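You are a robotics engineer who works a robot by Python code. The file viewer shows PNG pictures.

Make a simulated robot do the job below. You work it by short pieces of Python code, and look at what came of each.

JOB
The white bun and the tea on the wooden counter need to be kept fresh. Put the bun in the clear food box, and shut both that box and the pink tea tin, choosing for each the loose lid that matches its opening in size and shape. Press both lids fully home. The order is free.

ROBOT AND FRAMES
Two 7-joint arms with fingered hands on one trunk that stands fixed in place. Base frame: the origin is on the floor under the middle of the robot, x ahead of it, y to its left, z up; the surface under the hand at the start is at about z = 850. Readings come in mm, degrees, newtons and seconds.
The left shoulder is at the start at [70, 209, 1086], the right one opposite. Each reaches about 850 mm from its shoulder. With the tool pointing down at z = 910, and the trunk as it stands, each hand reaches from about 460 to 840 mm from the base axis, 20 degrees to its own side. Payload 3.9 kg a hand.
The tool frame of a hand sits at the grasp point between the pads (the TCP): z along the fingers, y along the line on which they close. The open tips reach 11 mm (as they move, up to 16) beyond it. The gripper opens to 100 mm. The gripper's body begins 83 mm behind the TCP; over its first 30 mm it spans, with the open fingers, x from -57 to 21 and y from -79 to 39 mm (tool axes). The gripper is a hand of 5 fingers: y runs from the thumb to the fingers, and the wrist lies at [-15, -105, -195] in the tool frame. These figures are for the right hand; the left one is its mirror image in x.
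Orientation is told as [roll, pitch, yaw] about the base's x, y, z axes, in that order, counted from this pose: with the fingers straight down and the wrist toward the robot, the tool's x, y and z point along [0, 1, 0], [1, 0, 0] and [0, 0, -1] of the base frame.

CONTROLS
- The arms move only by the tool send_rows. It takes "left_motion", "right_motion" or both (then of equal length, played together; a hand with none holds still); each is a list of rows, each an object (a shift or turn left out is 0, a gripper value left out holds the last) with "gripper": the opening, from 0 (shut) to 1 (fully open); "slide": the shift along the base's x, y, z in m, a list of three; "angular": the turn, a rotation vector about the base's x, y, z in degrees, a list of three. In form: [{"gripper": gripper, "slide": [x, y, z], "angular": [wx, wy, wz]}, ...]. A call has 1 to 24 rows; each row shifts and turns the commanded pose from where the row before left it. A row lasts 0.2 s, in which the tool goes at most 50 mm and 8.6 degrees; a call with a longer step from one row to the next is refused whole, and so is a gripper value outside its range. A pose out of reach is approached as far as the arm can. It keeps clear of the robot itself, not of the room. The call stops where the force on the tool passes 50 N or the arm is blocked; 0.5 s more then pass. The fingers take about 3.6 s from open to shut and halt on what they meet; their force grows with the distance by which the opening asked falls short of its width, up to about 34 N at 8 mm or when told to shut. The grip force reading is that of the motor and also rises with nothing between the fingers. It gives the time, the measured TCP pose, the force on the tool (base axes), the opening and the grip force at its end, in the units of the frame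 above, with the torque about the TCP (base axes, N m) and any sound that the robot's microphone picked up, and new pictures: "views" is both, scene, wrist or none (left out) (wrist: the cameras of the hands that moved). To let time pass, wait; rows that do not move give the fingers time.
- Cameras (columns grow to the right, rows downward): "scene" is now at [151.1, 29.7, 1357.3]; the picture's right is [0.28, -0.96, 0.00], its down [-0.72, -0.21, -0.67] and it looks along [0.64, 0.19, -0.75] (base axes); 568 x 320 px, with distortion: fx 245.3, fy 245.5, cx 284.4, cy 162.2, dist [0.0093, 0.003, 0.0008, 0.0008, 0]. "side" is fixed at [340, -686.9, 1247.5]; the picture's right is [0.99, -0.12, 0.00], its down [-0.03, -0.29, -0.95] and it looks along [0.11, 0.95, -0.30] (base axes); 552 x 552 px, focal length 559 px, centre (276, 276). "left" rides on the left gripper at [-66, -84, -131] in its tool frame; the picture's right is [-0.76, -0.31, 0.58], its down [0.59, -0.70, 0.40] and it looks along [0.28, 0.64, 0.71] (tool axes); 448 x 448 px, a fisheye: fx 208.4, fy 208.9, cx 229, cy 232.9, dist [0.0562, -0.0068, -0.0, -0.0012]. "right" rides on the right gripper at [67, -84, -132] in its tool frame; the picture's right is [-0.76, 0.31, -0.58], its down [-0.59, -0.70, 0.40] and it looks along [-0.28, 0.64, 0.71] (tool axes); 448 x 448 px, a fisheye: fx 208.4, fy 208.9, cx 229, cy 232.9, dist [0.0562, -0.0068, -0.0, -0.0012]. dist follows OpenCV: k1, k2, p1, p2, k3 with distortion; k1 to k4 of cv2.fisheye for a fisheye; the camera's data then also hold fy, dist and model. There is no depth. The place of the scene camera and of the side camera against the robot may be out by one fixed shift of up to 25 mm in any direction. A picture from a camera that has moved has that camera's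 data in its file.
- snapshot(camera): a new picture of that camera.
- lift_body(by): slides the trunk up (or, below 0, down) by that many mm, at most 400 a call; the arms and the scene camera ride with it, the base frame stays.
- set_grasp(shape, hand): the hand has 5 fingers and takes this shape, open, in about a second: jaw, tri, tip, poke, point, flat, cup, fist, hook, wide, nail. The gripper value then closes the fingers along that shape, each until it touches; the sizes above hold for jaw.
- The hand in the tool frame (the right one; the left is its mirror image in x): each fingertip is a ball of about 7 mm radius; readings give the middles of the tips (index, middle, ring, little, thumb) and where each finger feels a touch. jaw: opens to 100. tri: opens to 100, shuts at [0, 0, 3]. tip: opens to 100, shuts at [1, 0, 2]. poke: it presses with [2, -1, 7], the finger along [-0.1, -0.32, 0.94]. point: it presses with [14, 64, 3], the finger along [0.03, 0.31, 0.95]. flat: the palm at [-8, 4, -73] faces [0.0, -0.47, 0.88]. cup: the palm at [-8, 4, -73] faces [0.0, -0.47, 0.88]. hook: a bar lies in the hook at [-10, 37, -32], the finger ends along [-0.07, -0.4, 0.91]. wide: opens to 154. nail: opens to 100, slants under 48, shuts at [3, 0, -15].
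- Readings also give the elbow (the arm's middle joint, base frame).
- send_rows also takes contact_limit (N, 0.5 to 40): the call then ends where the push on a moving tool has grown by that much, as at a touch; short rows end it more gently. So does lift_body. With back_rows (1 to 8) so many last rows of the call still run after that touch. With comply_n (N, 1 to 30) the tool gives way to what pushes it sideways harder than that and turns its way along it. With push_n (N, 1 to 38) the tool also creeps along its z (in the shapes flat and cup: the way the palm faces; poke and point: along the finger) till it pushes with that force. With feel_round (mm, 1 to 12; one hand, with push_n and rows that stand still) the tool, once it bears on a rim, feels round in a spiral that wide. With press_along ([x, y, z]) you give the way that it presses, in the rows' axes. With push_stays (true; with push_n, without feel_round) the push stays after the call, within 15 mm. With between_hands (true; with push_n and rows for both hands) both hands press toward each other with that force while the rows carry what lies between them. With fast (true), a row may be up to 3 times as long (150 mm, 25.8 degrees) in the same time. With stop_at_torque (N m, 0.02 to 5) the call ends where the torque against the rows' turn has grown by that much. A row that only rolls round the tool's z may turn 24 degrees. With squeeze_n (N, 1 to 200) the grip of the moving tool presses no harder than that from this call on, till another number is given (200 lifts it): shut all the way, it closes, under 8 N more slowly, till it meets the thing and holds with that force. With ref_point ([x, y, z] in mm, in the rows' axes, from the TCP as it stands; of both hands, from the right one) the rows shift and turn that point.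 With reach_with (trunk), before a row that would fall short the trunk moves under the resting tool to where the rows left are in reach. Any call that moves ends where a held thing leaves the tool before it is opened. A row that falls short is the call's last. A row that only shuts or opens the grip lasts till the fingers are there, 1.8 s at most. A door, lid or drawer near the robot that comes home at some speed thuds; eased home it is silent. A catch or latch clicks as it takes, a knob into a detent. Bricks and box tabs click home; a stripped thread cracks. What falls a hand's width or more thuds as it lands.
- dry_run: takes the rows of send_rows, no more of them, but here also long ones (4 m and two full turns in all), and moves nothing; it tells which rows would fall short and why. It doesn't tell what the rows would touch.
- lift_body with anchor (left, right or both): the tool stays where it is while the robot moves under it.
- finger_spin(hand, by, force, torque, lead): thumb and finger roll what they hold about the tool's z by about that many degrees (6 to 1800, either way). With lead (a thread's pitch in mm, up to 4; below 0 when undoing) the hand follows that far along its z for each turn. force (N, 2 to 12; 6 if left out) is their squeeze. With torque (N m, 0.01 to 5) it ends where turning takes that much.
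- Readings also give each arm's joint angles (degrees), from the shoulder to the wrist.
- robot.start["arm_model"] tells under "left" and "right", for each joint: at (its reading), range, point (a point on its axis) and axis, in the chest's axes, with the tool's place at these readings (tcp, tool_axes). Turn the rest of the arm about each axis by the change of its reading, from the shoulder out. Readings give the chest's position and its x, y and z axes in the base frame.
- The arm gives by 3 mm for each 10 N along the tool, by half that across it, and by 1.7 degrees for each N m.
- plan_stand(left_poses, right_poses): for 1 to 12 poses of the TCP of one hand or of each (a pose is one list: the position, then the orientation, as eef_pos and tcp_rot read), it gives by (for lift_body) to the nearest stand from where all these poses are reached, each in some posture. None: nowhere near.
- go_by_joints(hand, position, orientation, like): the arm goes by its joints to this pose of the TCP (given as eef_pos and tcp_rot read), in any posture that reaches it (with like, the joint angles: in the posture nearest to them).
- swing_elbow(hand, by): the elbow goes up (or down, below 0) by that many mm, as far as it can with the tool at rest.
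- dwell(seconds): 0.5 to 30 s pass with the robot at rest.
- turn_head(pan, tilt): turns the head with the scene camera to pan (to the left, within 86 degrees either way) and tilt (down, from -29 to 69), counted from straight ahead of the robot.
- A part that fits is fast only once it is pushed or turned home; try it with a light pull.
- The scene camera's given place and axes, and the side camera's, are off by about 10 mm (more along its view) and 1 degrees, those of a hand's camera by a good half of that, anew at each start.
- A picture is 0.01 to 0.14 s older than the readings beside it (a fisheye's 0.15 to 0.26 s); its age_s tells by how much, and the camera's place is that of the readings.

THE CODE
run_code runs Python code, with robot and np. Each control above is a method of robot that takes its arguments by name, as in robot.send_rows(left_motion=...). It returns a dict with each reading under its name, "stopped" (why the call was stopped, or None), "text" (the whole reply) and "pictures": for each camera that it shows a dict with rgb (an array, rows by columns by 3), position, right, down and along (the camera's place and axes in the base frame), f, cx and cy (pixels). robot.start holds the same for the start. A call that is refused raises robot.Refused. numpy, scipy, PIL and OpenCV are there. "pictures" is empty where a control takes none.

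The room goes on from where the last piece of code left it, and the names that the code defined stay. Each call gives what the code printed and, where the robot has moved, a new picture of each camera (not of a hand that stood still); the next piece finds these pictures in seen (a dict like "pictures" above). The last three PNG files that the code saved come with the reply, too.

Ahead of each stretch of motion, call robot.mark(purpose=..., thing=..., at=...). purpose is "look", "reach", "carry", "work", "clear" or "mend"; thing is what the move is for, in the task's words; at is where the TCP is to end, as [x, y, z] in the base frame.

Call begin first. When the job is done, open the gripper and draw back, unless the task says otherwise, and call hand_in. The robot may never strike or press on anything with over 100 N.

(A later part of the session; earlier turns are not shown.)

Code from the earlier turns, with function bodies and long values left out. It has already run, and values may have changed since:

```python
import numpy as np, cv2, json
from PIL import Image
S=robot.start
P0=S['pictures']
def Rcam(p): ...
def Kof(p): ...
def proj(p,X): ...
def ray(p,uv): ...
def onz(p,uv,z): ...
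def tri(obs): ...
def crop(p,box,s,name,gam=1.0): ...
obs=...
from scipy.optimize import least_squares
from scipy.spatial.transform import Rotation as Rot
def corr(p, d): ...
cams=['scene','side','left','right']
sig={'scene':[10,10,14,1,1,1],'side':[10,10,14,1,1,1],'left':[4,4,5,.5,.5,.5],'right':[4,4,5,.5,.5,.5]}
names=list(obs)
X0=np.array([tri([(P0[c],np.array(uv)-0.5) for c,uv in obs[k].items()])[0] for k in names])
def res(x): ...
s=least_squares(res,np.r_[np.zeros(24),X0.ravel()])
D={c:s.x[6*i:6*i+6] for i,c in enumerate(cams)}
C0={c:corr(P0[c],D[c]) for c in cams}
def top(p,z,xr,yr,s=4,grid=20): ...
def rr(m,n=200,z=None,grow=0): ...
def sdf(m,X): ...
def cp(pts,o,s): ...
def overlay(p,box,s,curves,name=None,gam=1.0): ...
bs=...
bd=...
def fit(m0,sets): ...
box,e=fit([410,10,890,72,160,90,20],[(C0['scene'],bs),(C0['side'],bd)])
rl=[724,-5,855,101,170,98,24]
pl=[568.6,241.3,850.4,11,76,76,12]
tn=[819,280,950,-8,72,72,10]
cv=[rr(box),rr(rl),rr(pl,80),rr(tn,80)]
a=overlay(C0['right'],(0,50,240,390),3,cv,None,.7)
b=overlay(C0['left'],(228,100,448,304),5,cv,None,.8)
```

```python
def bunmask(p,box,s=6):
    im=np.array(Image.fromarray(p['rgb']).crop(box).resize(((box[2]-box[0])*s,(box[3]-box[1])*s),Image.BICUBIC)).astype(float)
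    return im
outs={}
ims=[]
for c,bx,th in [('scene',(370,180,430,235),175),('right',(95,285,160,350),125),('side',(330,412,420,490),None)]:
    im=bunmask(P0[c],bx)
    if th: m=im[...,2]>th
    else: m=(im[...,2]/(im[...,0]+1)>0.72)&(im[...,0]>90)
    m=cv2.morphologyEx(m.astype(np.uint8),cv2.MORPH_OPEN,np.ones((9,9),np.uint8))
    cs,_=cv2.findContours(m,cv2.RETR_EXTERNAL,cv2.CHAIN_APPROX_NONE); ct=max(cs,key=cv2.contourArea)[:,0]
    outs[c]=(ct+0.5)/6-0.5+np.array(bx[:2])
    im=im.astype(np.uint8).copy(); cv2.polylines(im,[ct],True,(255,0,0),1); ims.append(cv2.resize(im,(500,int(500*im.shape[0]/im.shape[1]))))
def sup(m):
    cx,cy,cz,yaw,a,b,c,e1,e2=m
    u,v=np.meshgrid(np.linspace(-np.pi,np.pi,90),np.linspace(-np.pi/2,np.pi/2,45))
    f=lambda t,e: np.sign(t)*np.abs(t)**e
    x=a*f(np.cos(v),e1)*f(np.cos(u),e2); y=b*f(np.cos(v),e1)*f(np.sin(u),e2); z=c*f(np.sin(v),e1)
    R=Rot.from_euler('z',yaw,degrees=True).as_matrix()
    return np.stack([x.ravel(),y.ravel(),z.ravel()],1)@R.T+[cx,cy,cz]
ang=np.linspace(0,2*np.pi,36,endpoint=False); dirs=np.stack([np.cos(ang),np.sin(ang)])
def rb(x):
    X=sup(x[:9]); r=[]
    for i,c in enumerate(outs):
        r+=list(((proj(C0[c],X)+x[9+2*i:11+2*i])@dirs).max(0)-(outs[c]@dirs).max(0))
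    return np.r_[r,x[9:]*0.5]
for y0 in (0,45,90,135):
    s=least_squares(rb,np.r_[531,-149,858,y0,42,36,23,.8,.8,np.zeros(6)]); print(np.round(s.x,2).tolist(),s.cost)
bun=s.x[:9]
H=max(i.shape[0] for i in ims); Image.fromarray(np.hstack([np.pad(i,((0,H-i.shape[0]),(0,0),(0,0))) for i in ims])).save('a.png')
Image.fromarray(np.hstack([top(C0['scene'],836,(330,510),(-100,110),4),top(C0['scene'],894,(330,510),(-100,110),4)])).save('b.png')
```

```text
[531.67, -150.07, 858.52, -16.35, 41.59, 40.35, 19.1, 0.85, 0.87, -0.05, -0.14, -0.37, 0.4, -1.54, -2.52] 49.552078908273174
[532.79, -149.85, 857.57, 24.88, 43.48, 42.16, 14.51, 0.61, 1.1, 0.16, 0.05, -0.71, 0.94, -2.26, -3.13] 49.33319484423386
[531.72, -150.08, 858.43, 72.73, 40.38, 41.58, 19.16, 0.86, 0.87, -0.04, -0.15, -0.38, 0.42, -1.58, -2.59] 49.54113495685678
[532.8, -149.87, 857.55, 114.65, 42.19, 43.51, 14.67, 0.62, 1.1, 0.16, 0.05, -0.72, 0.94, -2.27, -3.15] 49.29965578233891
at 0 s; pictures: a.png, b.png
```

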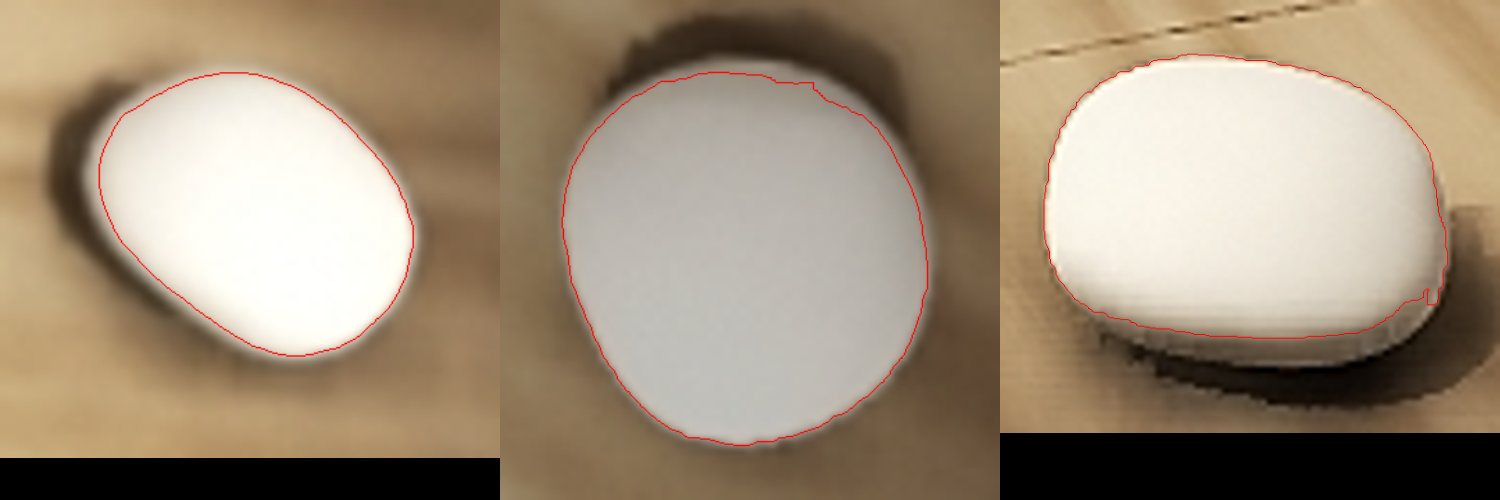

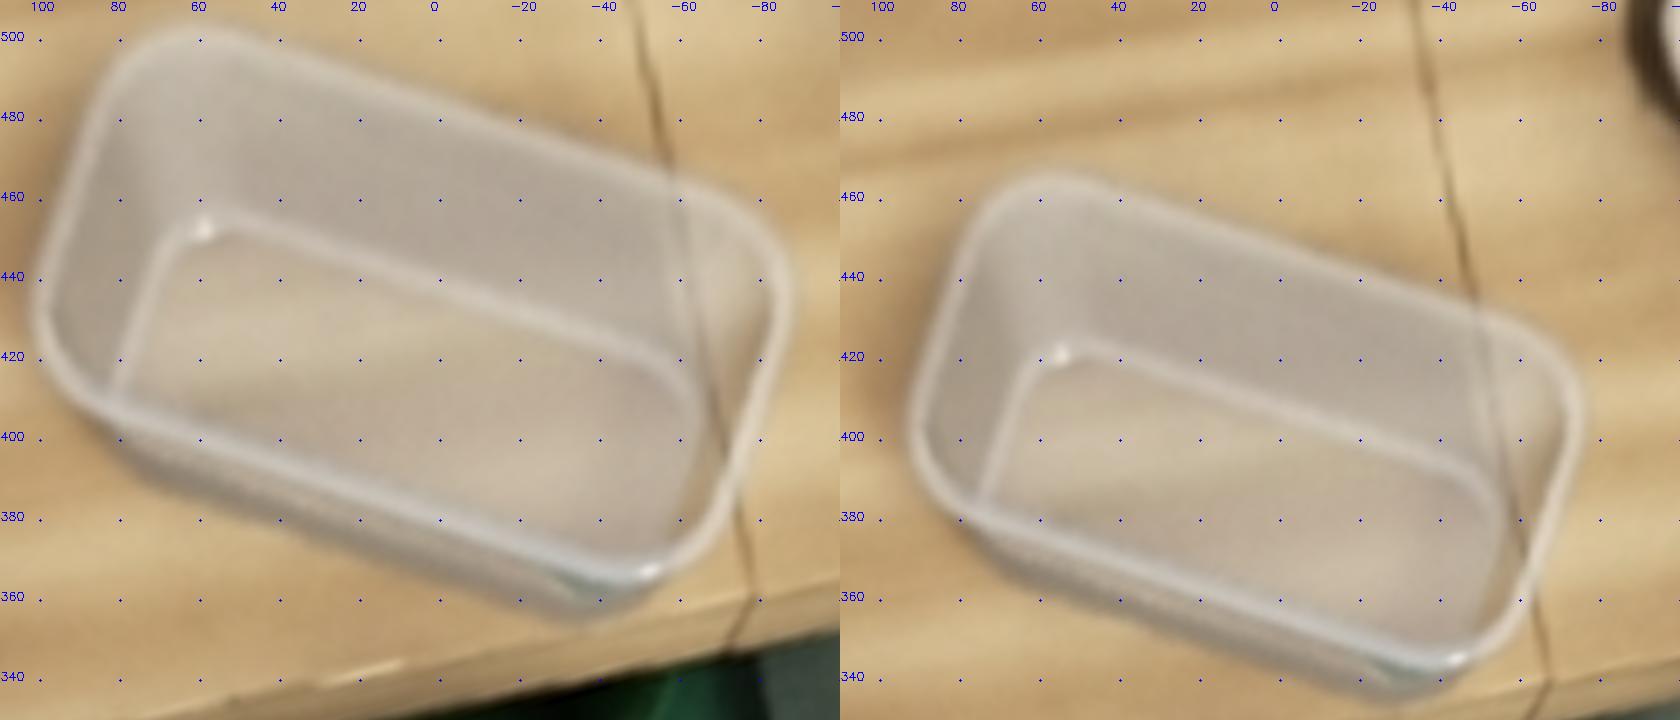

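```python
Image.fromarray(np.hstack([top(C0['right'],858,(470,595),(-215,-85),6,10),top(C0['scene'],858,(470,595),(-215,-85),6,10)])).save('a.png')
crop(P0['side'],(325,410,430,495),10,'b.png')
crop(P0['side'],(200,330,305,445),10,'c.png')
```

```text
at 0 s; pictures: a.png, b.png, c.png
```

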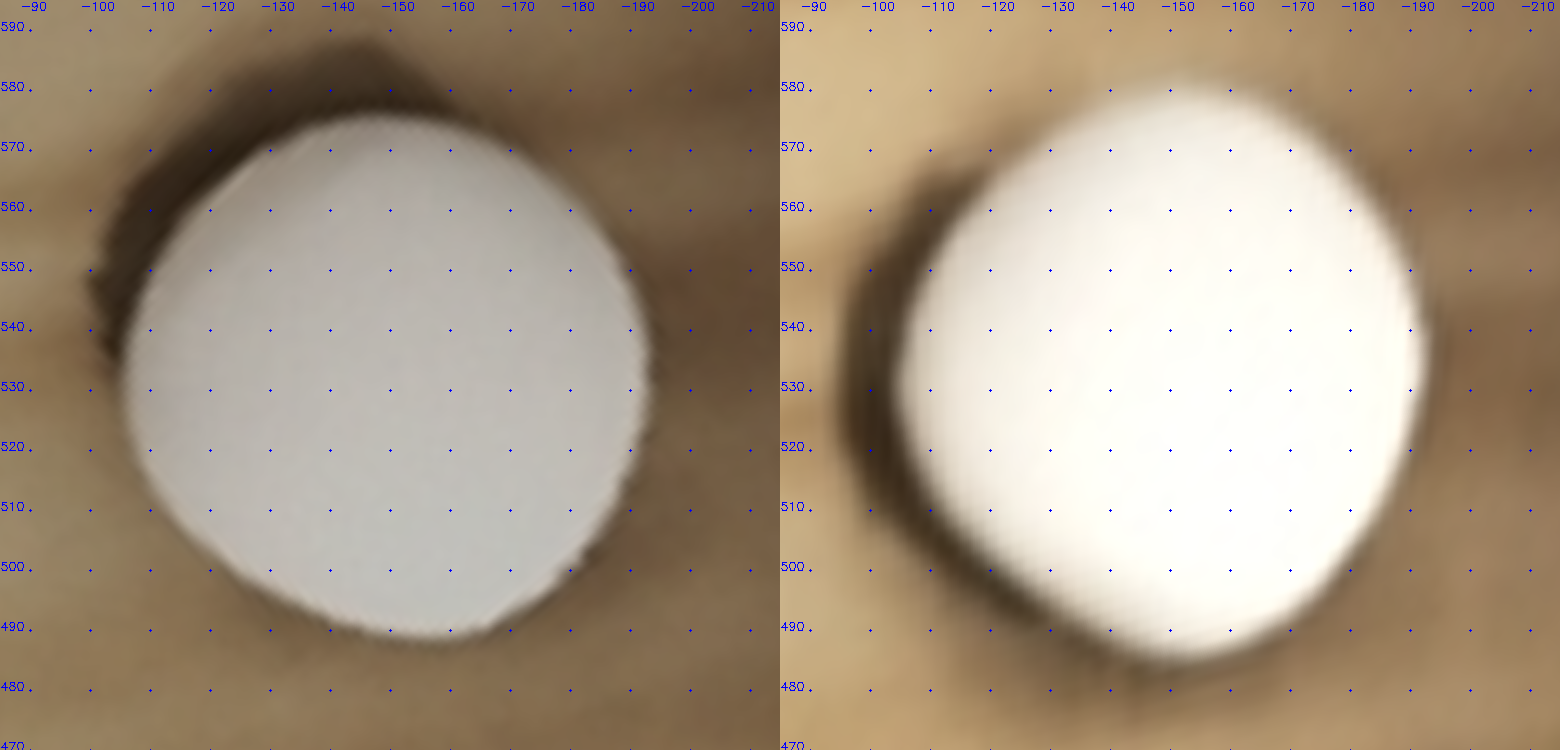

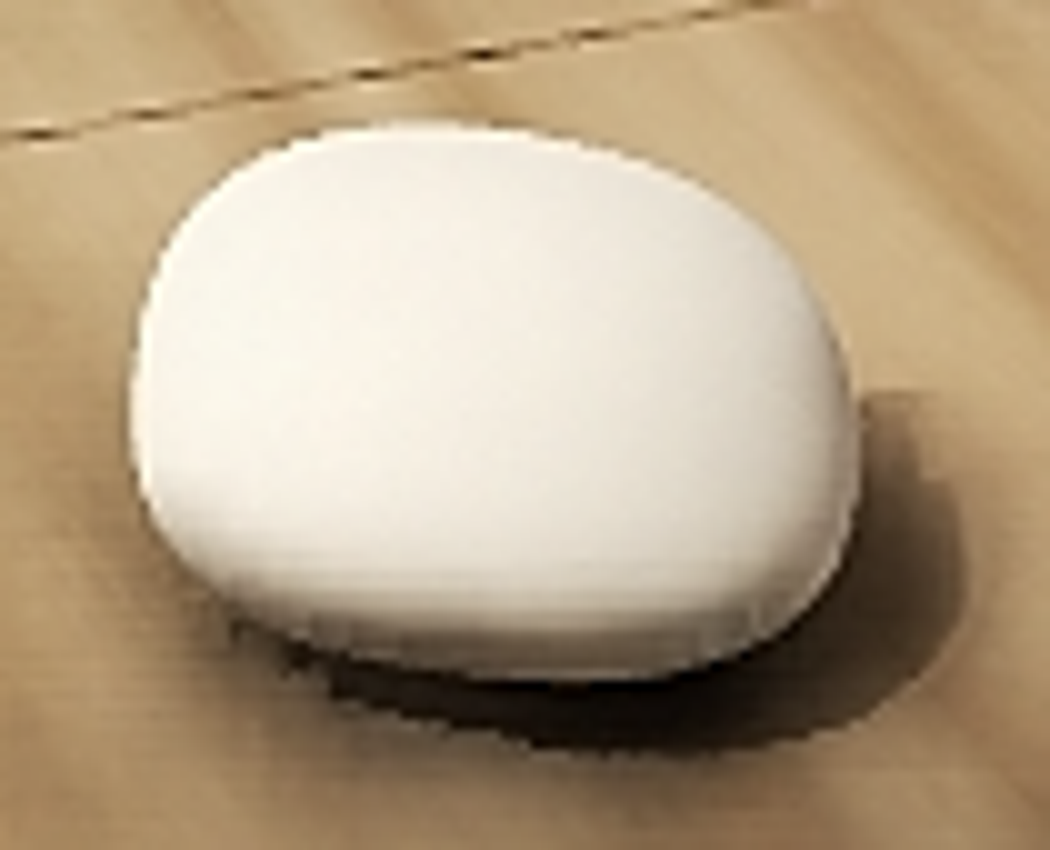

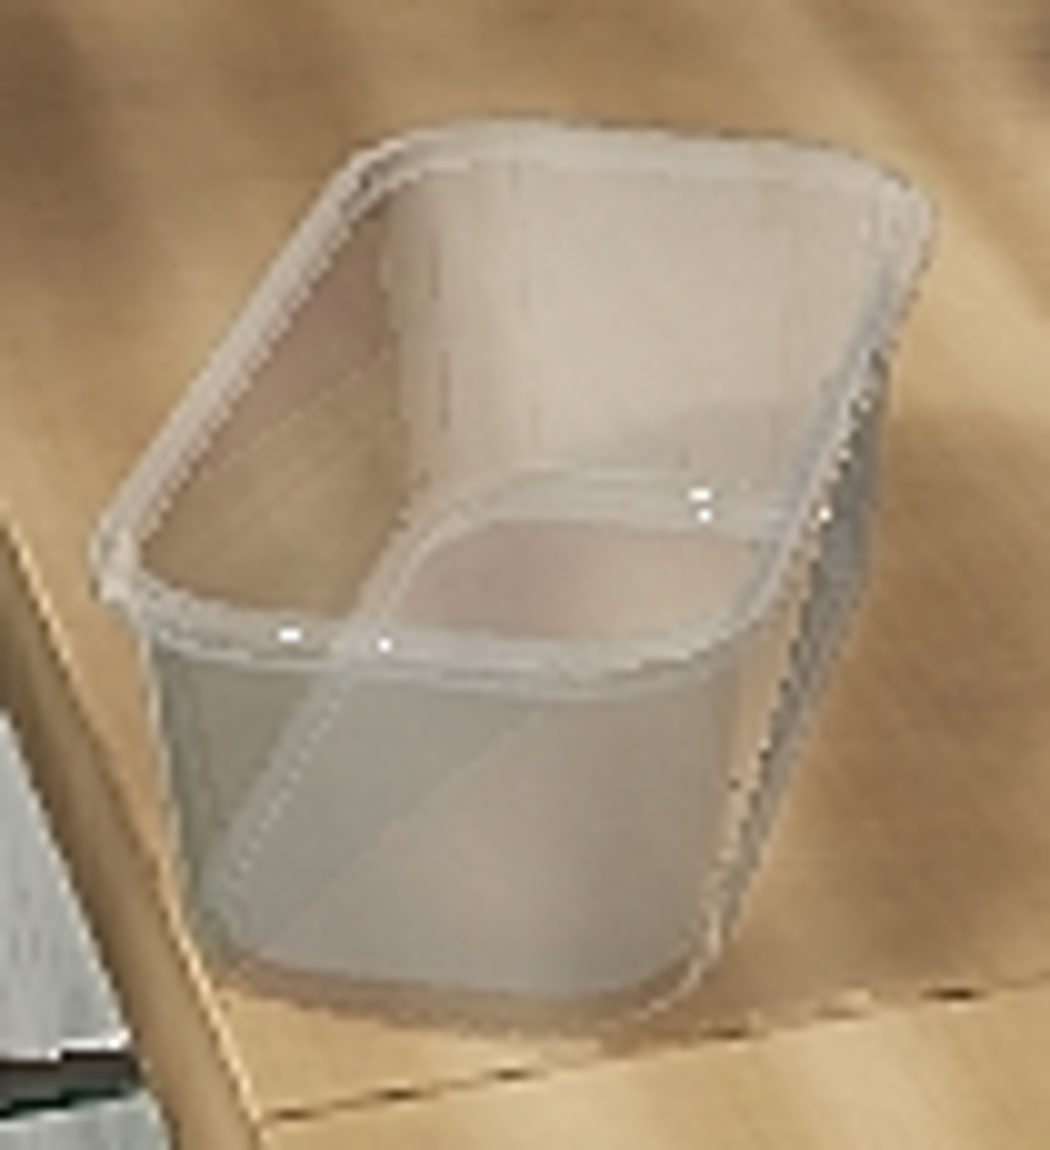

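```python
from scipy.ndimage import map_coordinates, gaussian_filter1d
def samp(p,uv):
    return np.stack([map_coordinates(p['rgb'][...,k].astype(float),[uv[...,1],uv[...,0]],order=3,mode='nearest') for k in range(3)],-1)
def radial(p,c,r0,w=4,n=72):
    out=[]
    A=np.linspace(0,2*np.pi,n,endpoint=False); t=np.arange(-w,w,0.1)
    d=np.stack([np.cos(A),np.sin(A)],1)
    uv=c+d[:,None,:]*(r0(A)[:,None]+t[None])[...,None]
    v=np.log(samp(p,uv).clip(1)+40); g=np.linalg.norm(gaussian_filter1d(v,4,axis=1,order=1),axis=2)
    v=samp(p,uv); g=np.linalg.norm(gaussian_filter1d(v,4,axis=1,order=1),axis=2)
    return uv[np.arange(n),g.argmax(1)]
o2={}
for c in ('scene','right'):
    ce=outs[c].mean(0); dd=outs[c]-ce; aa=np.arctan2(dd[:,1],dd[:,0]); 
    o2[c]=radial(P0[c],ce,lambda A:np.interp(A,aa,np.hypot(*dd.T),period=2*np.pi)+1,3)
o2['side']=cp([(430,120),(330,130),(230,175),(165,250),(135,350),(132,430),(155,520),(230,605),(330,652),(450,677),(570,682),(680,672),(780,632),(845,540),(862,440),(840,330),(790,235),(700,175),(570,135)],(325,410),10)
Q=onz(C0['right'],o2['right'],858)
for a in range(-90,90,10):
    d=np.array([np.cos(np.radians(a)),np.sin(np.radians(a))]); w=Q[:,:2]@d; print(a,round(w.max()-w.min(),1),end=' | ')
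outs=o2
for y0 in (0,45):
    s=least_squares(rb,np.r_[531,-149,858,y0,42,36,23,.8,.8,np.zeros(6)]); print(np.round(s.x,2).tolist(),s.cost)
print(robot.plan_stand(right_poses=[[531,-149,855,0,0,55],[404,8,870,0,0,70],[404,8,950,0,0,70],[724,-5,850,0,0,11],[404,8,890,0,0,-20]],left_poses=[[569,241,845,0,0,11],[819,280,950,0,0,-8]]))
```

```text
-90 86.9 | -80 87.4 | -70 86.5 | -60 85.9 | -50 84.8 | -40 83.6 | -30 83.9 | -20 83.9 | -10 85.3 | 0 86.9 | 10 87.7 | 20 87.9 | 30 87.4 | 40 87.0 | 50 86.3 | 60 86.0 | 70 86.0 | 80 86.8 | [532.08, -149.18, 858.09, 21.8, 44.3, 43.26, 24.75, 0.97, 1.12, -0.28, -0.01, 0.15, 0.22, -1.09, -0.87] 14.791282066095585
[532.1, -148.67, 858.53, 43.15, 43.08, 41.59, 20.36, 0.74, 1.0, -0.16, 0.17, 0.18, 0.47, -1.01, -0.34] 18.37692860889461
{'stopped': None, 'text': 'by: None', 'by': None, 'pictures': {}}
at 0 s; pictures: scene, side
```

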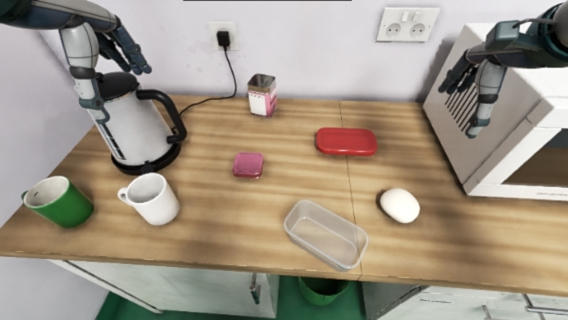

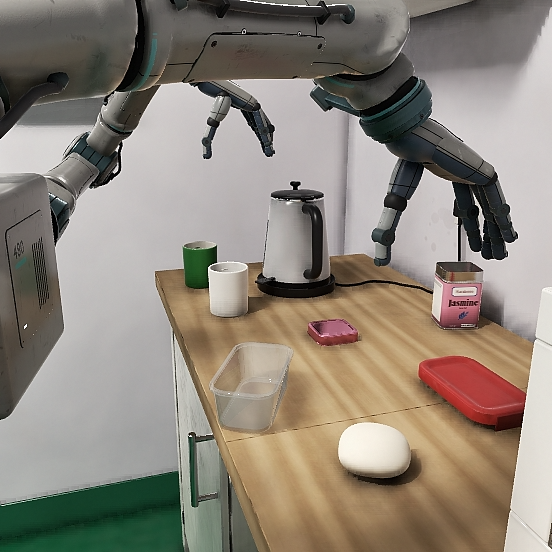

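```python
for h,ps in (('right',[[531,-149,855,0,0,55],[404,8,870,0,0,70],[404,8,950,0,0,70],[724,-5,850,0,0,11],[404,8,890,0,0,-20],[404,8,940,0,0,-20]]),('left',[[569,241,845,0,0,11],[819,280,950,0,0,-8],[819,280,990,0,0,-8],[724,-5,850,0,0,11],[404,8,890,0,0,-20],[404,8,940,0,0,-20]])):
    for p in ps: print(h,p,robot.plan_stand(**{h+'_poses':[p]})['text'])
B0=np.array([[0,1,0],[1,0,0],[0,0,-1.]]).T
def Rof(rpy): return Rot.from_euler('xyz',rpy,degrees=True)
cur={h:(np.array(S[h+'_eef_pos']),np.array(S[h+'_tcp_rot'])) for h in ('left','right')}
def dry(h,poses):
    p,r=cur[h]; rows=[]
    for q in poses:
        q=np.array(q,float); rows.append(dict(slide=list((q[:3]-p)/1000),angular=list(np.degrees((Rof(q[3:6])*Rof(r).inv()).as_rotvec())))); p,r=q[:3],q[3:6]
    print(robot.dry_run(**{h+'_motion':rows})['text'])
dry('right',[[531,-149,950,0,0,55],[531,-149,855,0,0,55],[531,-149,950,0,0,55],[404,8,950,0,0,70],[404,8,865,0,0,70]])
dry('left',[[569,241,950,0,0,11],[569,241,845,0,0,11],[600,241,990,0,0,11],[819,280,990,0,0,-8],[819,280,945,0,0,-8],[819,280,1000,0,0,-8],[724,-5,950,0,0,11],[724,-5,850,0,0,11],[724,-5,950,0,0,11],[404,8,950,0,0,-20],[404,8,890,0,0,-20]])
```

```text
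right [531, -149, 855, 0, 0, 55] by: 0.0
right [404, 8, 870, 0, 0, 70] by: 0.0
right [404, 8, 950, 0, 0, 70] by: 0.0
right [724, -5, 850, 0, 0, 11] by: 0.0
right [404, 8, 890, 0, 0, -20] by: 0.0
right [404, 8, 940, 0, 0, -20] by: 0.0
left [569, 241, 845, 0, 0, 11] by: 0.0
left [819, 280, 950, 0, 0, -8] by: None
left [819, 280, 990, 0, 0, -8] by: None
left [724, -5, 850, 0, 0, 11] by: 0.0
left [404, 8, 890, 0, 0, -20] by: 0.0
left [404, 8, 940, 0, 0, -20] by: 0.0
right hand would fall short: row 1, 2, 3, 4, 5 (row 1: joint 7 at its end (1 is at the shoulder); short by 138.0 mm and 36.0 degrees; another posture of the arm reaches the last pose; with reach_with the robot looks for a place from which the rows are in reach)
right fingertips at the last pose, as now bent (base frame): [[417.0, 62.0, 866.0], [434.0, 58.0, 862.0], [449.0, 52.0, 866.0], [462.0, 43.0, 887.0], [384.0, -46.0, 862.0]]
left hand would fall short: row 4, 5, 6, 7 (row 4: the arm is stretched; short by 32.0 mm and 3.0 degrees; another posture of the arm reaches the last pose; with reach_with the robot looks for a place from which the rows are in reach)
left fingertips at the last pose, as now bent (base frame): [[454.0, -16.0, 890.0], [462.0, -1.0, 886.0], [469.0, 15.0, 890.0], [470.0, 30.0, 911.0], [350.0, 28.0, 887.0]]
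at 0 s; pictures: scene, side
```

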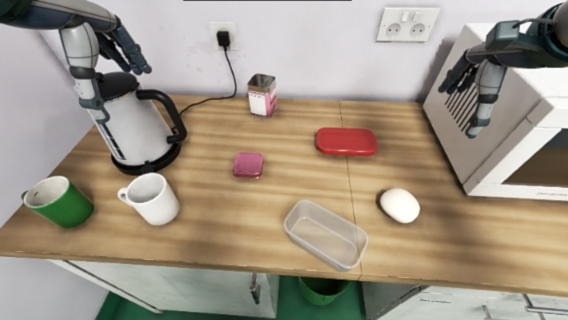

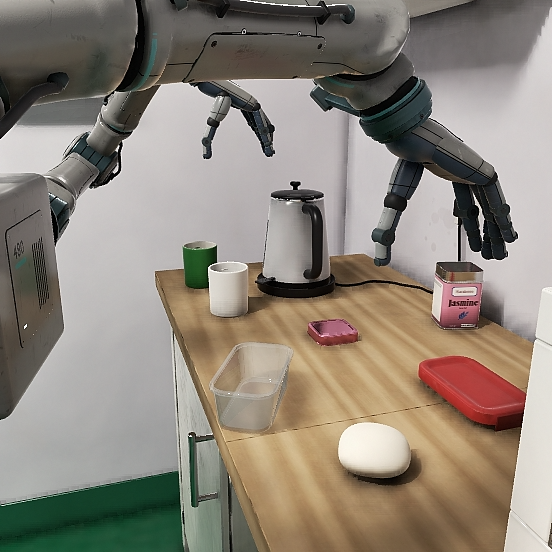

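```python
AM=S['arm_model']; CH=np.array(S['chest position'])
def rod(a,t):
    K=np.array([[0,-a[2],a[1]],[a[2],0,-a[0]],[-a[1],a[0],0]]); return np.eye(3)+np.sin(t)*K+(1-np.cos(t))*K@K
MM={}
for h in AM:
    m=AM[h]; ax=np.array(m['axis']); ax/=np.linalg.norm(ax,axis=1)[:,None]
    MM[h]=dict(at=np.array(m['at']),pt=np.array(m['point']),ax=ax,tcp=np.array(m['tcp']),T=np.array(m['tool_axes']).T,lo=np.array(m['range'])[:,0],hi=np.array(m['range'])[:,1])
def fk(h,q,ch=None):
    m=MM[h]; ch=CH if ch is None else ch; R=np.eye(3); t=np.array(ch,float); P=[];A=[]
    for i in range(7):
        P.append(R@m['pt'][i]+t); A.append(R@m['ax'][i])
        Ri=rod(m['ax'][i],np.radians(q[i]-m['at'][i])); t=t+R@(m['pt'][i]-Ri@m['pt'][i]); R=R@Ri
    return R@m['tcp']+t,R@m['T'],np.array(P),np.array(A)
def Rt(rpy): return Rof(rpy).as_matrix()@B0
def ik(h,pose,q0,ch=None,it=60):
    m=MM[h]; q=np.array(q0,float); Rd=Rt(pose[3:6])
    for k in range(it):
        p,R,P,A=fk(h,q,ch); e=np.r_[np.array(pose[:3])-p,200*Rot.from_matrix(Rd@R.T).as_rotvec()]
        if np.linalg.norm(e)<0.2: break
        J=np.vstack([np.cross(A,p-P).T,200*A.T])
        for _ in range(3):
            dq=np.degrees(J.T@np.linalg.solve(J@J.T+100*np.eye(6),e))
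            bl=((q<=m['lo']+1e-6)&(dq<0))|((q>=m['hi']-1e-6)&(dq>0))
            if not bl.any(): break
            J[:,bl]=0
        dq*=min(1,20/max(abs(dq).max(),1e-9)); q=np.clip(q+dq,m['lo'],m['hi'])
    return q,np.linalg.norm(e)
rng=np.random.default_rng(0)
def sols(h,pose,n=150,ch=None):
    m=MM[h]; out=[]
    for i in range(n):
        q,e=ik(h,pose,rng.uniform(m['lo'],m['hi']),ch)
        if e<1: out.append(q)
    return out
def marg(h,q): return min((q-MM[h]['lo']).min(),(MM[h]['hi']-q).min())
for pose in ([531,-149,855,0,0,55],[404,8,870,0,0,70]):
    ss=sols('right',pose); ss.sort(key=lambda q:(np.sign(q[5]),fk('right',q)[2][3][2]))
    print(pose,len(ss))
    for q in ss[::max(1,len(ss)//20)]: print('  ',np.round(q),'elbow',np.round(fk('right',q)[2][3]),'wrist',np.round(fk('right',q)[2][5]),round(marg('right',q)))
```

```text
[531, -149, 855, 0, 0, 55] 104
   [ 39.  50. 147. 108. -80. -89.   9.] elbow [ 212. -418.  946.] wrist [ 483. -244. 1050.] 0
   [ 42.  52. 143. 108. -79. -85.   9.] elbow [ 213. -426.  959.] wrist [ 483. -244. 1050.] 4
   [ 45.  55. 138. 108. -78. -82.   8.] elbow [ 214. -433.  972.] wrist [ 483. -244. 1050.] 9
   [ 96.  64.  77. 108. -67. -54.  -1.] elbow [ 222. -455. 1095.] wrist [ 483. -244. 1050.] 36
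   [ -66.  120. -124.  108.  -60.  -44.   -6.] elbow [ 227. -446. 1138.] wrist [ 483. -244. 1050.] 0
   [ -56.  124. -136.  108.  -53.  -38.  -12.] elbow [ 230. -435. 1168.] wrist [ 483. -244. 1050.] 10
   [135.  46.  28. 108. -34. -28. -28.] elbow [ 237. -405. 1217.] wrist [ 483. -244. 1050.] 35
   [141.  34.  16. 108.  -2. -23. -56.] elbow [ 244. -364. 1257.] wrist [ 483. -244. 1050.] 29
   [144.  21.   7. 108.  39. -26. -87.] elbow [ 251. -309. 1288.] wrist [ 483. -244. 1050.] 26
   [ 39.  50. 147. 108.  48.  89. 137.] elbow [ 212. -418.  946.] wrist [ 483. -244. 1050.] 0
   [ 44.  54. 139. 108.  54.  83. 140.] elbow [ 213. -431.  969.] wrist [ 483. -244. 1050.] 8
   [ 47.  56. 136. 108.  57.  81. 142.] elbow [ 214. -436.  979.] wrist [ 483. -244. 1050.] 11
   [ 86.  64.  88. 108.  80.  58. 150.] elbow [ 221. -456. 1076.] wrist [ 483. -244. 1050.] 22
   [119.  58.  50. 108. 102.  42. 150.] elbow [ 228. -442. 1152.] wrist [ 483. -244. 1050.] 22
   [128.  53.  38. 108. 114.  35. 146.] elbow [ 233. -427. 1184.] wrist [ 483. -244. 1050.] 26
   [129.  51.  36. 108. 117.  33. 145.] elbow [ 233. -424. 1191.] wrist [ 483. -244. 1050.] 27
   [131.  50.  33. 108. 121.  32. 143.] elbow [ 235. -418. 1199.] wrist [ 483. -244. 1050.] 29
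   [140.  36.  18. 108. 161.  23. 117.] elbow [ 243. -371. 1252.] wrist [ 483. -244. 1050.] 3
   [ 139.  -23.  -21.  108. -107.   67.   40.] elbow [ 267. -106. 1271.] wrist [ 483. -244. 1050.] 0
   [ 139.  -23.  -21.  108. -107.   67.   40.] elbow [ 267. -108. 1272.] wrist [ 483. -244. 1050.] 0
   [ 144.   -5.   -9.  108. -117.   48.   48.] elbow [ 263. -186. 1300.] wrist [ 483. -244. 1050.] 18
[404, 8, 870, 0, 0, 70] 80
   [ 41.  37. 135. 127. -86. -98.  28.] elbow [ 243. -366.  916.] wrist [ 382.  -96. 1065.] 12
   [ 47.  41. 129. 127. -85. -91.  27.] elbow [ 251. -382.  941.] wrist [ 382.  -96. 1065.] 17
   [ 76.  51. 100. 127. -83. -68.  25.] elbow [ 269. -414. 1042.] wrist [ 382.  -96. 1065.] 17
   [113.  47.  64. 127. -78. -43.  20.] elbow [ 273. -402. 1157.] wrist [ 382.  -96. 1065.] 17
   [ -66.  133. -118.  127.  -77.  -42.   20.] elbow [ 273. -401. 1162.] wrist [ 382.  -96. 1065.] 0
   [ -55.  139. -129.  127.  -73.  -32.   16.] elbow [ 269. -383. 1204.] wrist [ 382.  -96. 1065.] 8
   [135.  34.  41. 127. -63. -21.   6.] elbow [ 261. -353. 1249.] wrist [ 382.  -96. 1065.] 17
   [143.  25.  34. 127. -37. -12. -19.] elbow [ 250. -317. 1285.] wrist [ 382.  -96. 1065.] 17
   [149.  14.  27. 127.  36. -11. -86.] elbow [ 235. -268. 1316.] wrist [ 382.  -96. 1065.] 17
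   [ 163.  -23.   14.  127.  105.  -49. -113.] elbow [ 172.  -90. 1330.] wrist [ 382.  -96. 1065.] 0
   [ 162.  -19.   15.  127.  101.  -45. -114.] elbow [ 178. -108. 1335.] wrist [ 382.  -96. 1065.] 4
   [ 46.  41. 130. 127.  40.  92. 153.] elbow [ 250. -380.  938.] wrist [ 382.  -96. 1065.] 17
   [ 50.  43. 125. 127.  44.  88. 156.] elbow [ 254. -389.  955.] wrist [ 382.  -96. 1065.] 16
   [ 60.  47. 116. 127.  50.  80. 161.] elbow [ 261. -402.  988.] wrist [ 382.  -96. 1065.] 11
   [138.  31.  39. 127. 113.  18. 172.] elbow [ 258. -342. 1261.] wrist [ 382.  -96. 1065.] 0
   [143.  25.  34. 127. 135.  12. 156.] elbow [ 251. -318. 1284.] wrist [ 382.  -96. 1065.] 16
   [145.  21.  31. 127. 160.  10. 135.] elbow [ 245. -300. 1297.] wrist [ 382.  -96. 1065.] 4
   [ 148.   17.   29.  127. -164.   10.  102.] elbow [ 239. -279. 1310.] wrist [ 382.  -96. 1065.] 0
   [ 163.  -23.   14.  127. -101.   49.   42.] elbow [ 172.  -90. 1330.] wrist [ 382.  -96. 1065.] 0
   [ 163.  -23.   14.  127. -101.   49.   42.] elbow [ 172.  -91. 1330.] wrist [ 382.  -96. 1065.] 0
at 0 s; pictures: none, as the robot has not moved
```

```python
# microwave corners
b1=onz(C0['scene'],(467,195.5),838)[0]; b2=onz(C0['scene'],(423,107),838)[0]; print(b1,b2)
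for z in (1090,1110,1130,1150): print(z,proj(C0['scene'],[[b1[0],b1[1],z],[b2[0],b2[1],z]]).ravel(),proj(C0['side'],[b1[0],b1[1],z]))
for lift in (0,60):
  ch=CH+[0,0,lift]
  for rp in ((0,0),(0,-4),(0,-6),(0,-8),(0,-10),(0,-12),(-10,-6),(10,-6)):
    pose=[819,280,945,rp[0],rp[1],-8]; best=[]
    for i in range(25):
        q,e=ik('left',pose,rng.uniform(MM['left']['lo'],MM['left']['hi']),ch,80); best.append((e,q))
    best.sort(key=lambda t:t[0]); print(lift,rp,round(best[0][0],1),np.round(best[0][1]),sum(b[0]<1 for b in best))
```

```text
[ 615.7 -314.5  838. ] [ 969.6 -243.8  838. ]
1090 [550.  112.1 462.8  27.9] [[560.8 311.8]]
1110 [560.2 102.  467.1  19.6] [[565.2 287.4]]
1130 [571.3  91.  471.5  10.8] [[569.6 262.4]]
1150 [583.4  79.2 476.2   1.5] [[574.2 236.7]]
0 (0, 0) 25.1 [110.   6. -11.  28.  36. -50. -12.] 0
0 (0, -4) 16.7 [  84.   16.  147.   22. -118.  -72.    8.] 0
0 (0, -6) 10.1 [  87.    1. -128.   20.  -52.   70.  132.] 0
0 (0, -8) 3.0 [  96.    4.  -64.   11. -112.   58.  135.] 0
0 (0, -10) 0.1 [ 94.  10.  24.   2. 157.  56. 141.] 13
0 (0, -12) 0.0 [100.  24.  62.  29. -46. -44.   2.] 10
0 (-10, -6) 19.5 [107.  11.  -6.  25.  46. -52. -18.] 0
0 (10, -6) 0.8 [  98.    2.  -50.   11. -139.   54.  142.] 9
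60 (0, 0) 26.5 [  82.   -1. -125.   22.  -55.   71.  131.] 0
60 (0, -4) 14.3 [  81.   -2. -123.   26.  -53.   68.  129.] 0
60 (0, -6) 9.6 [ 98.  15.  31.  21. 150.  44. 149.] 0
60 (0, -8) 2.6 [  93.    6.  -37.   11. -134.   49.  136.] 0
60 (0, -10) 0.1 [ 92.  20.  65.  21. -44. -44.  -3.] 15
60 (0, -12) 0.0 [ 74.  19. 147.  29.  32.  58. 152.] 13
60 (-10, -6) 20.5 [ 98.  22.  43.  26. 149.  44. 145.] 0
60 (10, -6) 0.2 [ 94.  12.  45.  14. -36. -46.   0.] 12
at 0 s; pictures: none, as the robot has not moved
```

```python
import itertools
def handpts(h):
    P=[[x,y,z] for x in(-58,24) for y in(-68,67) for z in (11,-60)]+[[x,y,-127] for x in(-58,24) for y in(-90,30)]+[[85,-84,-132],[67,-100,-150]]
    P=np.array(P,float)
    if h=='left': P[:,0]*=-1
    return P
u1=(b2-b1)/np.linalg.norm(b2-b1); u2=np.array([u1[1],-u1[0],0])
def dmw(X):
    d=X-b1; a=np.maximum(-(d@u1),0); b=np.maximum(-(d@u2),0); c=np.maximum(X[:,2]-1108,0); return np.sqrt(a*a+b*b+c*c)
def simj(h,q0,q1,pr=False):
    p0=fk(h,q0)[0]; p1=fk(h,q1)[0]; dev=0; cl=1e9; zm=1e9; L=0; pp=p0; ca=1e9
    for t in np.linspace(0,1,21):
        p,R,P,A=fk(h,q0+(q1-q0)*t); X=p+handpts(h)@R.T
        s_=np.clip((p-p0)@(p1-p0)/np.sum((p1-p0)**2),0,1); dev=max(dev,np.linalg.norm(p-p0-s_*(p1-p0))); L+=np.linalg.norm(p-pp); pp=p
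        cl=min(cl,dmw(X).min()); zm=min(zm,X[:,2].min()); ca=min(ca,dmw(P[3:]).min())
        if pr: print(np.round(p),np.round(Rot.from_matrix(R@B0.T).as_euler('xyz',degrees=True)),round(dmw(X).min()))
    return dict(dev=round(dev),len=round(L),clear=round(cl),arm=round(ca),zmin=round(zm))
q0=np.array(S['right_joint angles'])
pose=[525,-148,965,0,0,55]
ss=sols('right',pose,200); ss=[q for q in ss if q[0]>60 and q[5]<0]; ss.sort(key=lambda q:q[4])
for q in ss[::2]: print(np.round(q),np.round(fk('right',q)[2][3]),simj('right',q0,q))
```

```text
[ 60.  55. 138. 108. -64. -96.  19.] [ 238. -433. 1015.] {'dev': 253, 'len': 737, 'clear': 95, 'arm': 156, 'zmin': 954}
[ 61.  55. 137. 108. -64. -95.  19.] [ 238. -435. 1018.] {'dev': 250, 'len': 731, 'clear': 95, 'arm': 156, 'zmin': 954}
[ 64.  57. 133. 108. -63. -92.  18.] [ 235. -440. 1029.] {'dev': 239, 'len': 710, 'clear': 95, 'arm': 156, 'zmin': 954}
[ 72.  60. 124. 108. -62. -87.  15.] [ 231. -447. 1050.] {'dev': 220, 'len': 674, 'clear': 95, 'arm': 156, 'zmin': 954}
[ 77.  62. 117. 108. -61. -83.  14.] [ 228. -450. 1063.] {'dev': 208, 'len': 653, 'clear': 95, 'arm': 156, 'zmin': 954}
[ 79.  62. 115. 108. -60. -82.  13.] [ 227. -451. 1067.] {'dev': 205, 'len': 647, 'clear': 95, 'arm': 155, 'zmin': 954}
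[ 84.  63. 109. 108. -59. -80.  12.] [ 225. -453. 1079.] {'dev': 195, 'len': 630, 'clear': 95, 'arm': 155, 'zmin': 954}
[ 92.  64. 100. 108. -58. -76.  10.] [ 222. -455. 1096.] {'dev': 183, 'len': 608, 'clear': 93, 'arm': 156, 'zmin': 954}
[100.  64.  90. 108. -56. -72.   8.] [ 219. -456. 1113.] {'dev': 172, 'len': 588, 'clear': 90, 'arm': 156, 'zmin': 954}
[104.  64.  85. 108. -55. -70.   7.] [ 217. -456. 1122.] {'dev': 166, 'len': 578, 'clear': 88, 'arm': 156, 'zmin': 954}
[119.  63.  69. 108. -51. -63.   3.] [ 212. -453. 1152.] {'dev': 152, 'len': 548, 'clear': 83, 'arm': 156, 'zmin': 954}
[137.  57.  46. 108. -41. -53.  -6.] [ 204. -438. 1201.] {'dev': 137, 'len': 506, 'clear': 74, 'arm': 155, 'zmin': 954}
[159.  26.  10. 108.  16. -38. -55.] [ 192. -330. 1319.] {'dev': 102, 'len': 363, 'clear': 75, 'arm': 155, 'zmin': 954}
[160.  12.   1. 108.  46. -43. -74.] [ 193. -266. 1342.] {'dev': 103, 'len': 316, 'clear': 87, 'arm': 155, 'zmin': 954}
[160.   3.  -3. 108.  60. -48. -81.] [ 195. -228. 1346.] {'dev': 106, 'len': 302, 'clear': 93, 'arm': 156, 'zmin': 954}
[156. -20. -18. 108.  94. -70. -87.] [ 208. -120. 1324.] {'dev': 117, 'len': 304, 'clear': 95, 'arm': 154, 'zmin': 935}
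[155. -22. -20. 108.  97. -73. -87.] [ 210. -110. 1319.] {'dev': 118, 'len': 306, 'clear': 95, 'arm': 154, 'zmin': 931}
[154. -23. -20. 108.  97. -73. -87.] [ 210. -107. 1318.] {'dev': 118, 'len': 307, 'clear': 95, 'arm': 154, 'zmin': 930}
[154. -23. -21. 108.  98. -73. -87.] [ 210. -106. 1317.] {'dev': 118, 'len': 307, 'clear': 95, 'arm': 154, 'zmin': 929}
at 0 s; pictures: none, as the robot has not moved
```

```python
ql,e=ik('right',pose,[148,48,30,108,-27,-45,-18]); print(ql,e,simj('right',q0,ql))
robot.mark(purpose='reach',thing='white bun',at=[531,-149,856])
r=robot.go_by_joints(hand='right',position=pose[:3],orientation=pose[3:],like=[float(v) for v in ql]); print(r['text'])
```

```text
[148.5  47.8  30.5 108.3 -27.9 -44.6 -18.8] 0.05119732114889273 {'dev': 126, 'len': 465, 'clear': 69, 'arm': 156, 'zmin': 954}
time: 3.4
left_eef_pos: [405.5, 317.8, 1174.5]
left_tcp_rot: [0.0, 0.1, 10.8]
left_contact_force: [-0.4, 0.0, 1.4]
left_ft_torque: [-0.04, -0.01, 0.04]
left_grip_width: 99.6
left_grip_force: 0.2
left_shape: jaw
left_fingertips: [[-6.5, 55.1, 0.2], [11.6, 57.2, 4.2], [27.6, 58.2, 0.2], [42.3, 53.9, -20.8], [-0.5, -58.3, 2.8]]
left_joint angles: [146.1, 80.7, 84.4, 117.0, -37.7, -132.2, 92.9]
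left_elbow: [111.7, 487.8, 1149.4]
right_eef_pos: [524.9, -147.5, 964.7]
right_tcp_rot: [0.0, 0.1, 54.9]
right_contact_force: [0.4, 0.4, -0.1]
right_ft_torque: [0.03, 0.03, 0.0]
right_grip_width: 100.3
right_grip_force: 0.0
right_shape: jaw
right_fingertips: [[5.9, 54.5, 0.5], [-10.7, 57.5, 4.6], [-28.1, 56.6, -0.1], [-43.7, 54.1, -20.3], [0.1, -58.2, 3.2]]
right_joint angles: [148.4, 48.1, 30.7, 108.5, -28.6, -44.9, -18.1]
right_elbow: [199.4, -414.7, 1248.5]
trunk travel left (down, up): [-728.0, 112.0]
chest position: [-1.1, -0.4, 1086.3]
chest axes: [[1.0, 0.0, 0.0], [0.0, 1.0, -0.0001], [0.0, 0.0001, 1.0]]
head pan, tilt: [16.4, 48.3]
at 3 s; pictures: scene, right, side
```

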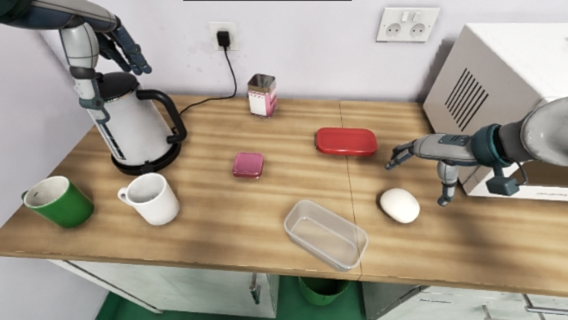

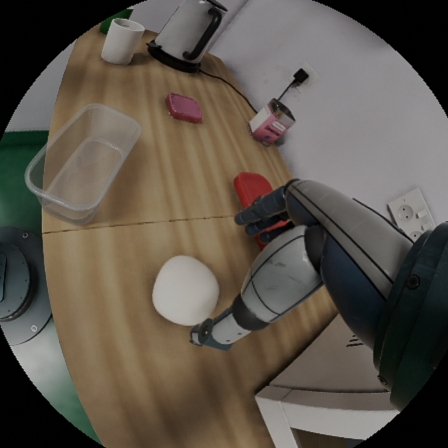

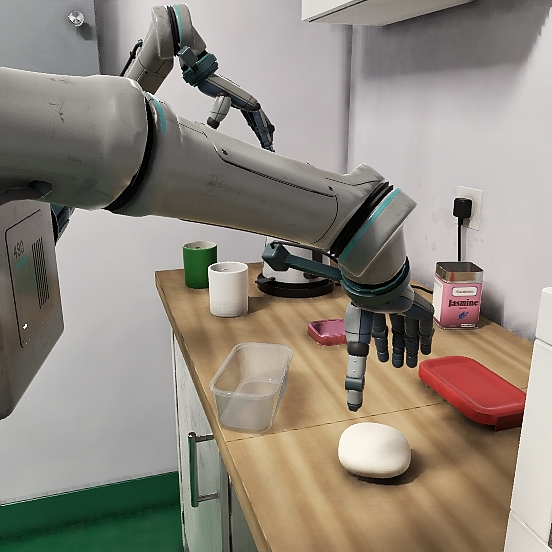

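```python
P1=dict(seen); R1=r
c1=corr(P1['right'],D['right'])
overlay(c1,(15,85,235,340),5,[rr(box),rr(pl,60)],'a.png',.7)
crop(P1['right'],(15,85,165,245),8,'b.png',.7)
Image.fromarray(np.hstack([top(c1,858,(470,595),(-215,-85),6,10),top(C0['right'],858,(470,595),(-215,-85),6,10)])).save('c.png')
```

```text
at 3 s; pictures: a.png, b.png, c.png
```

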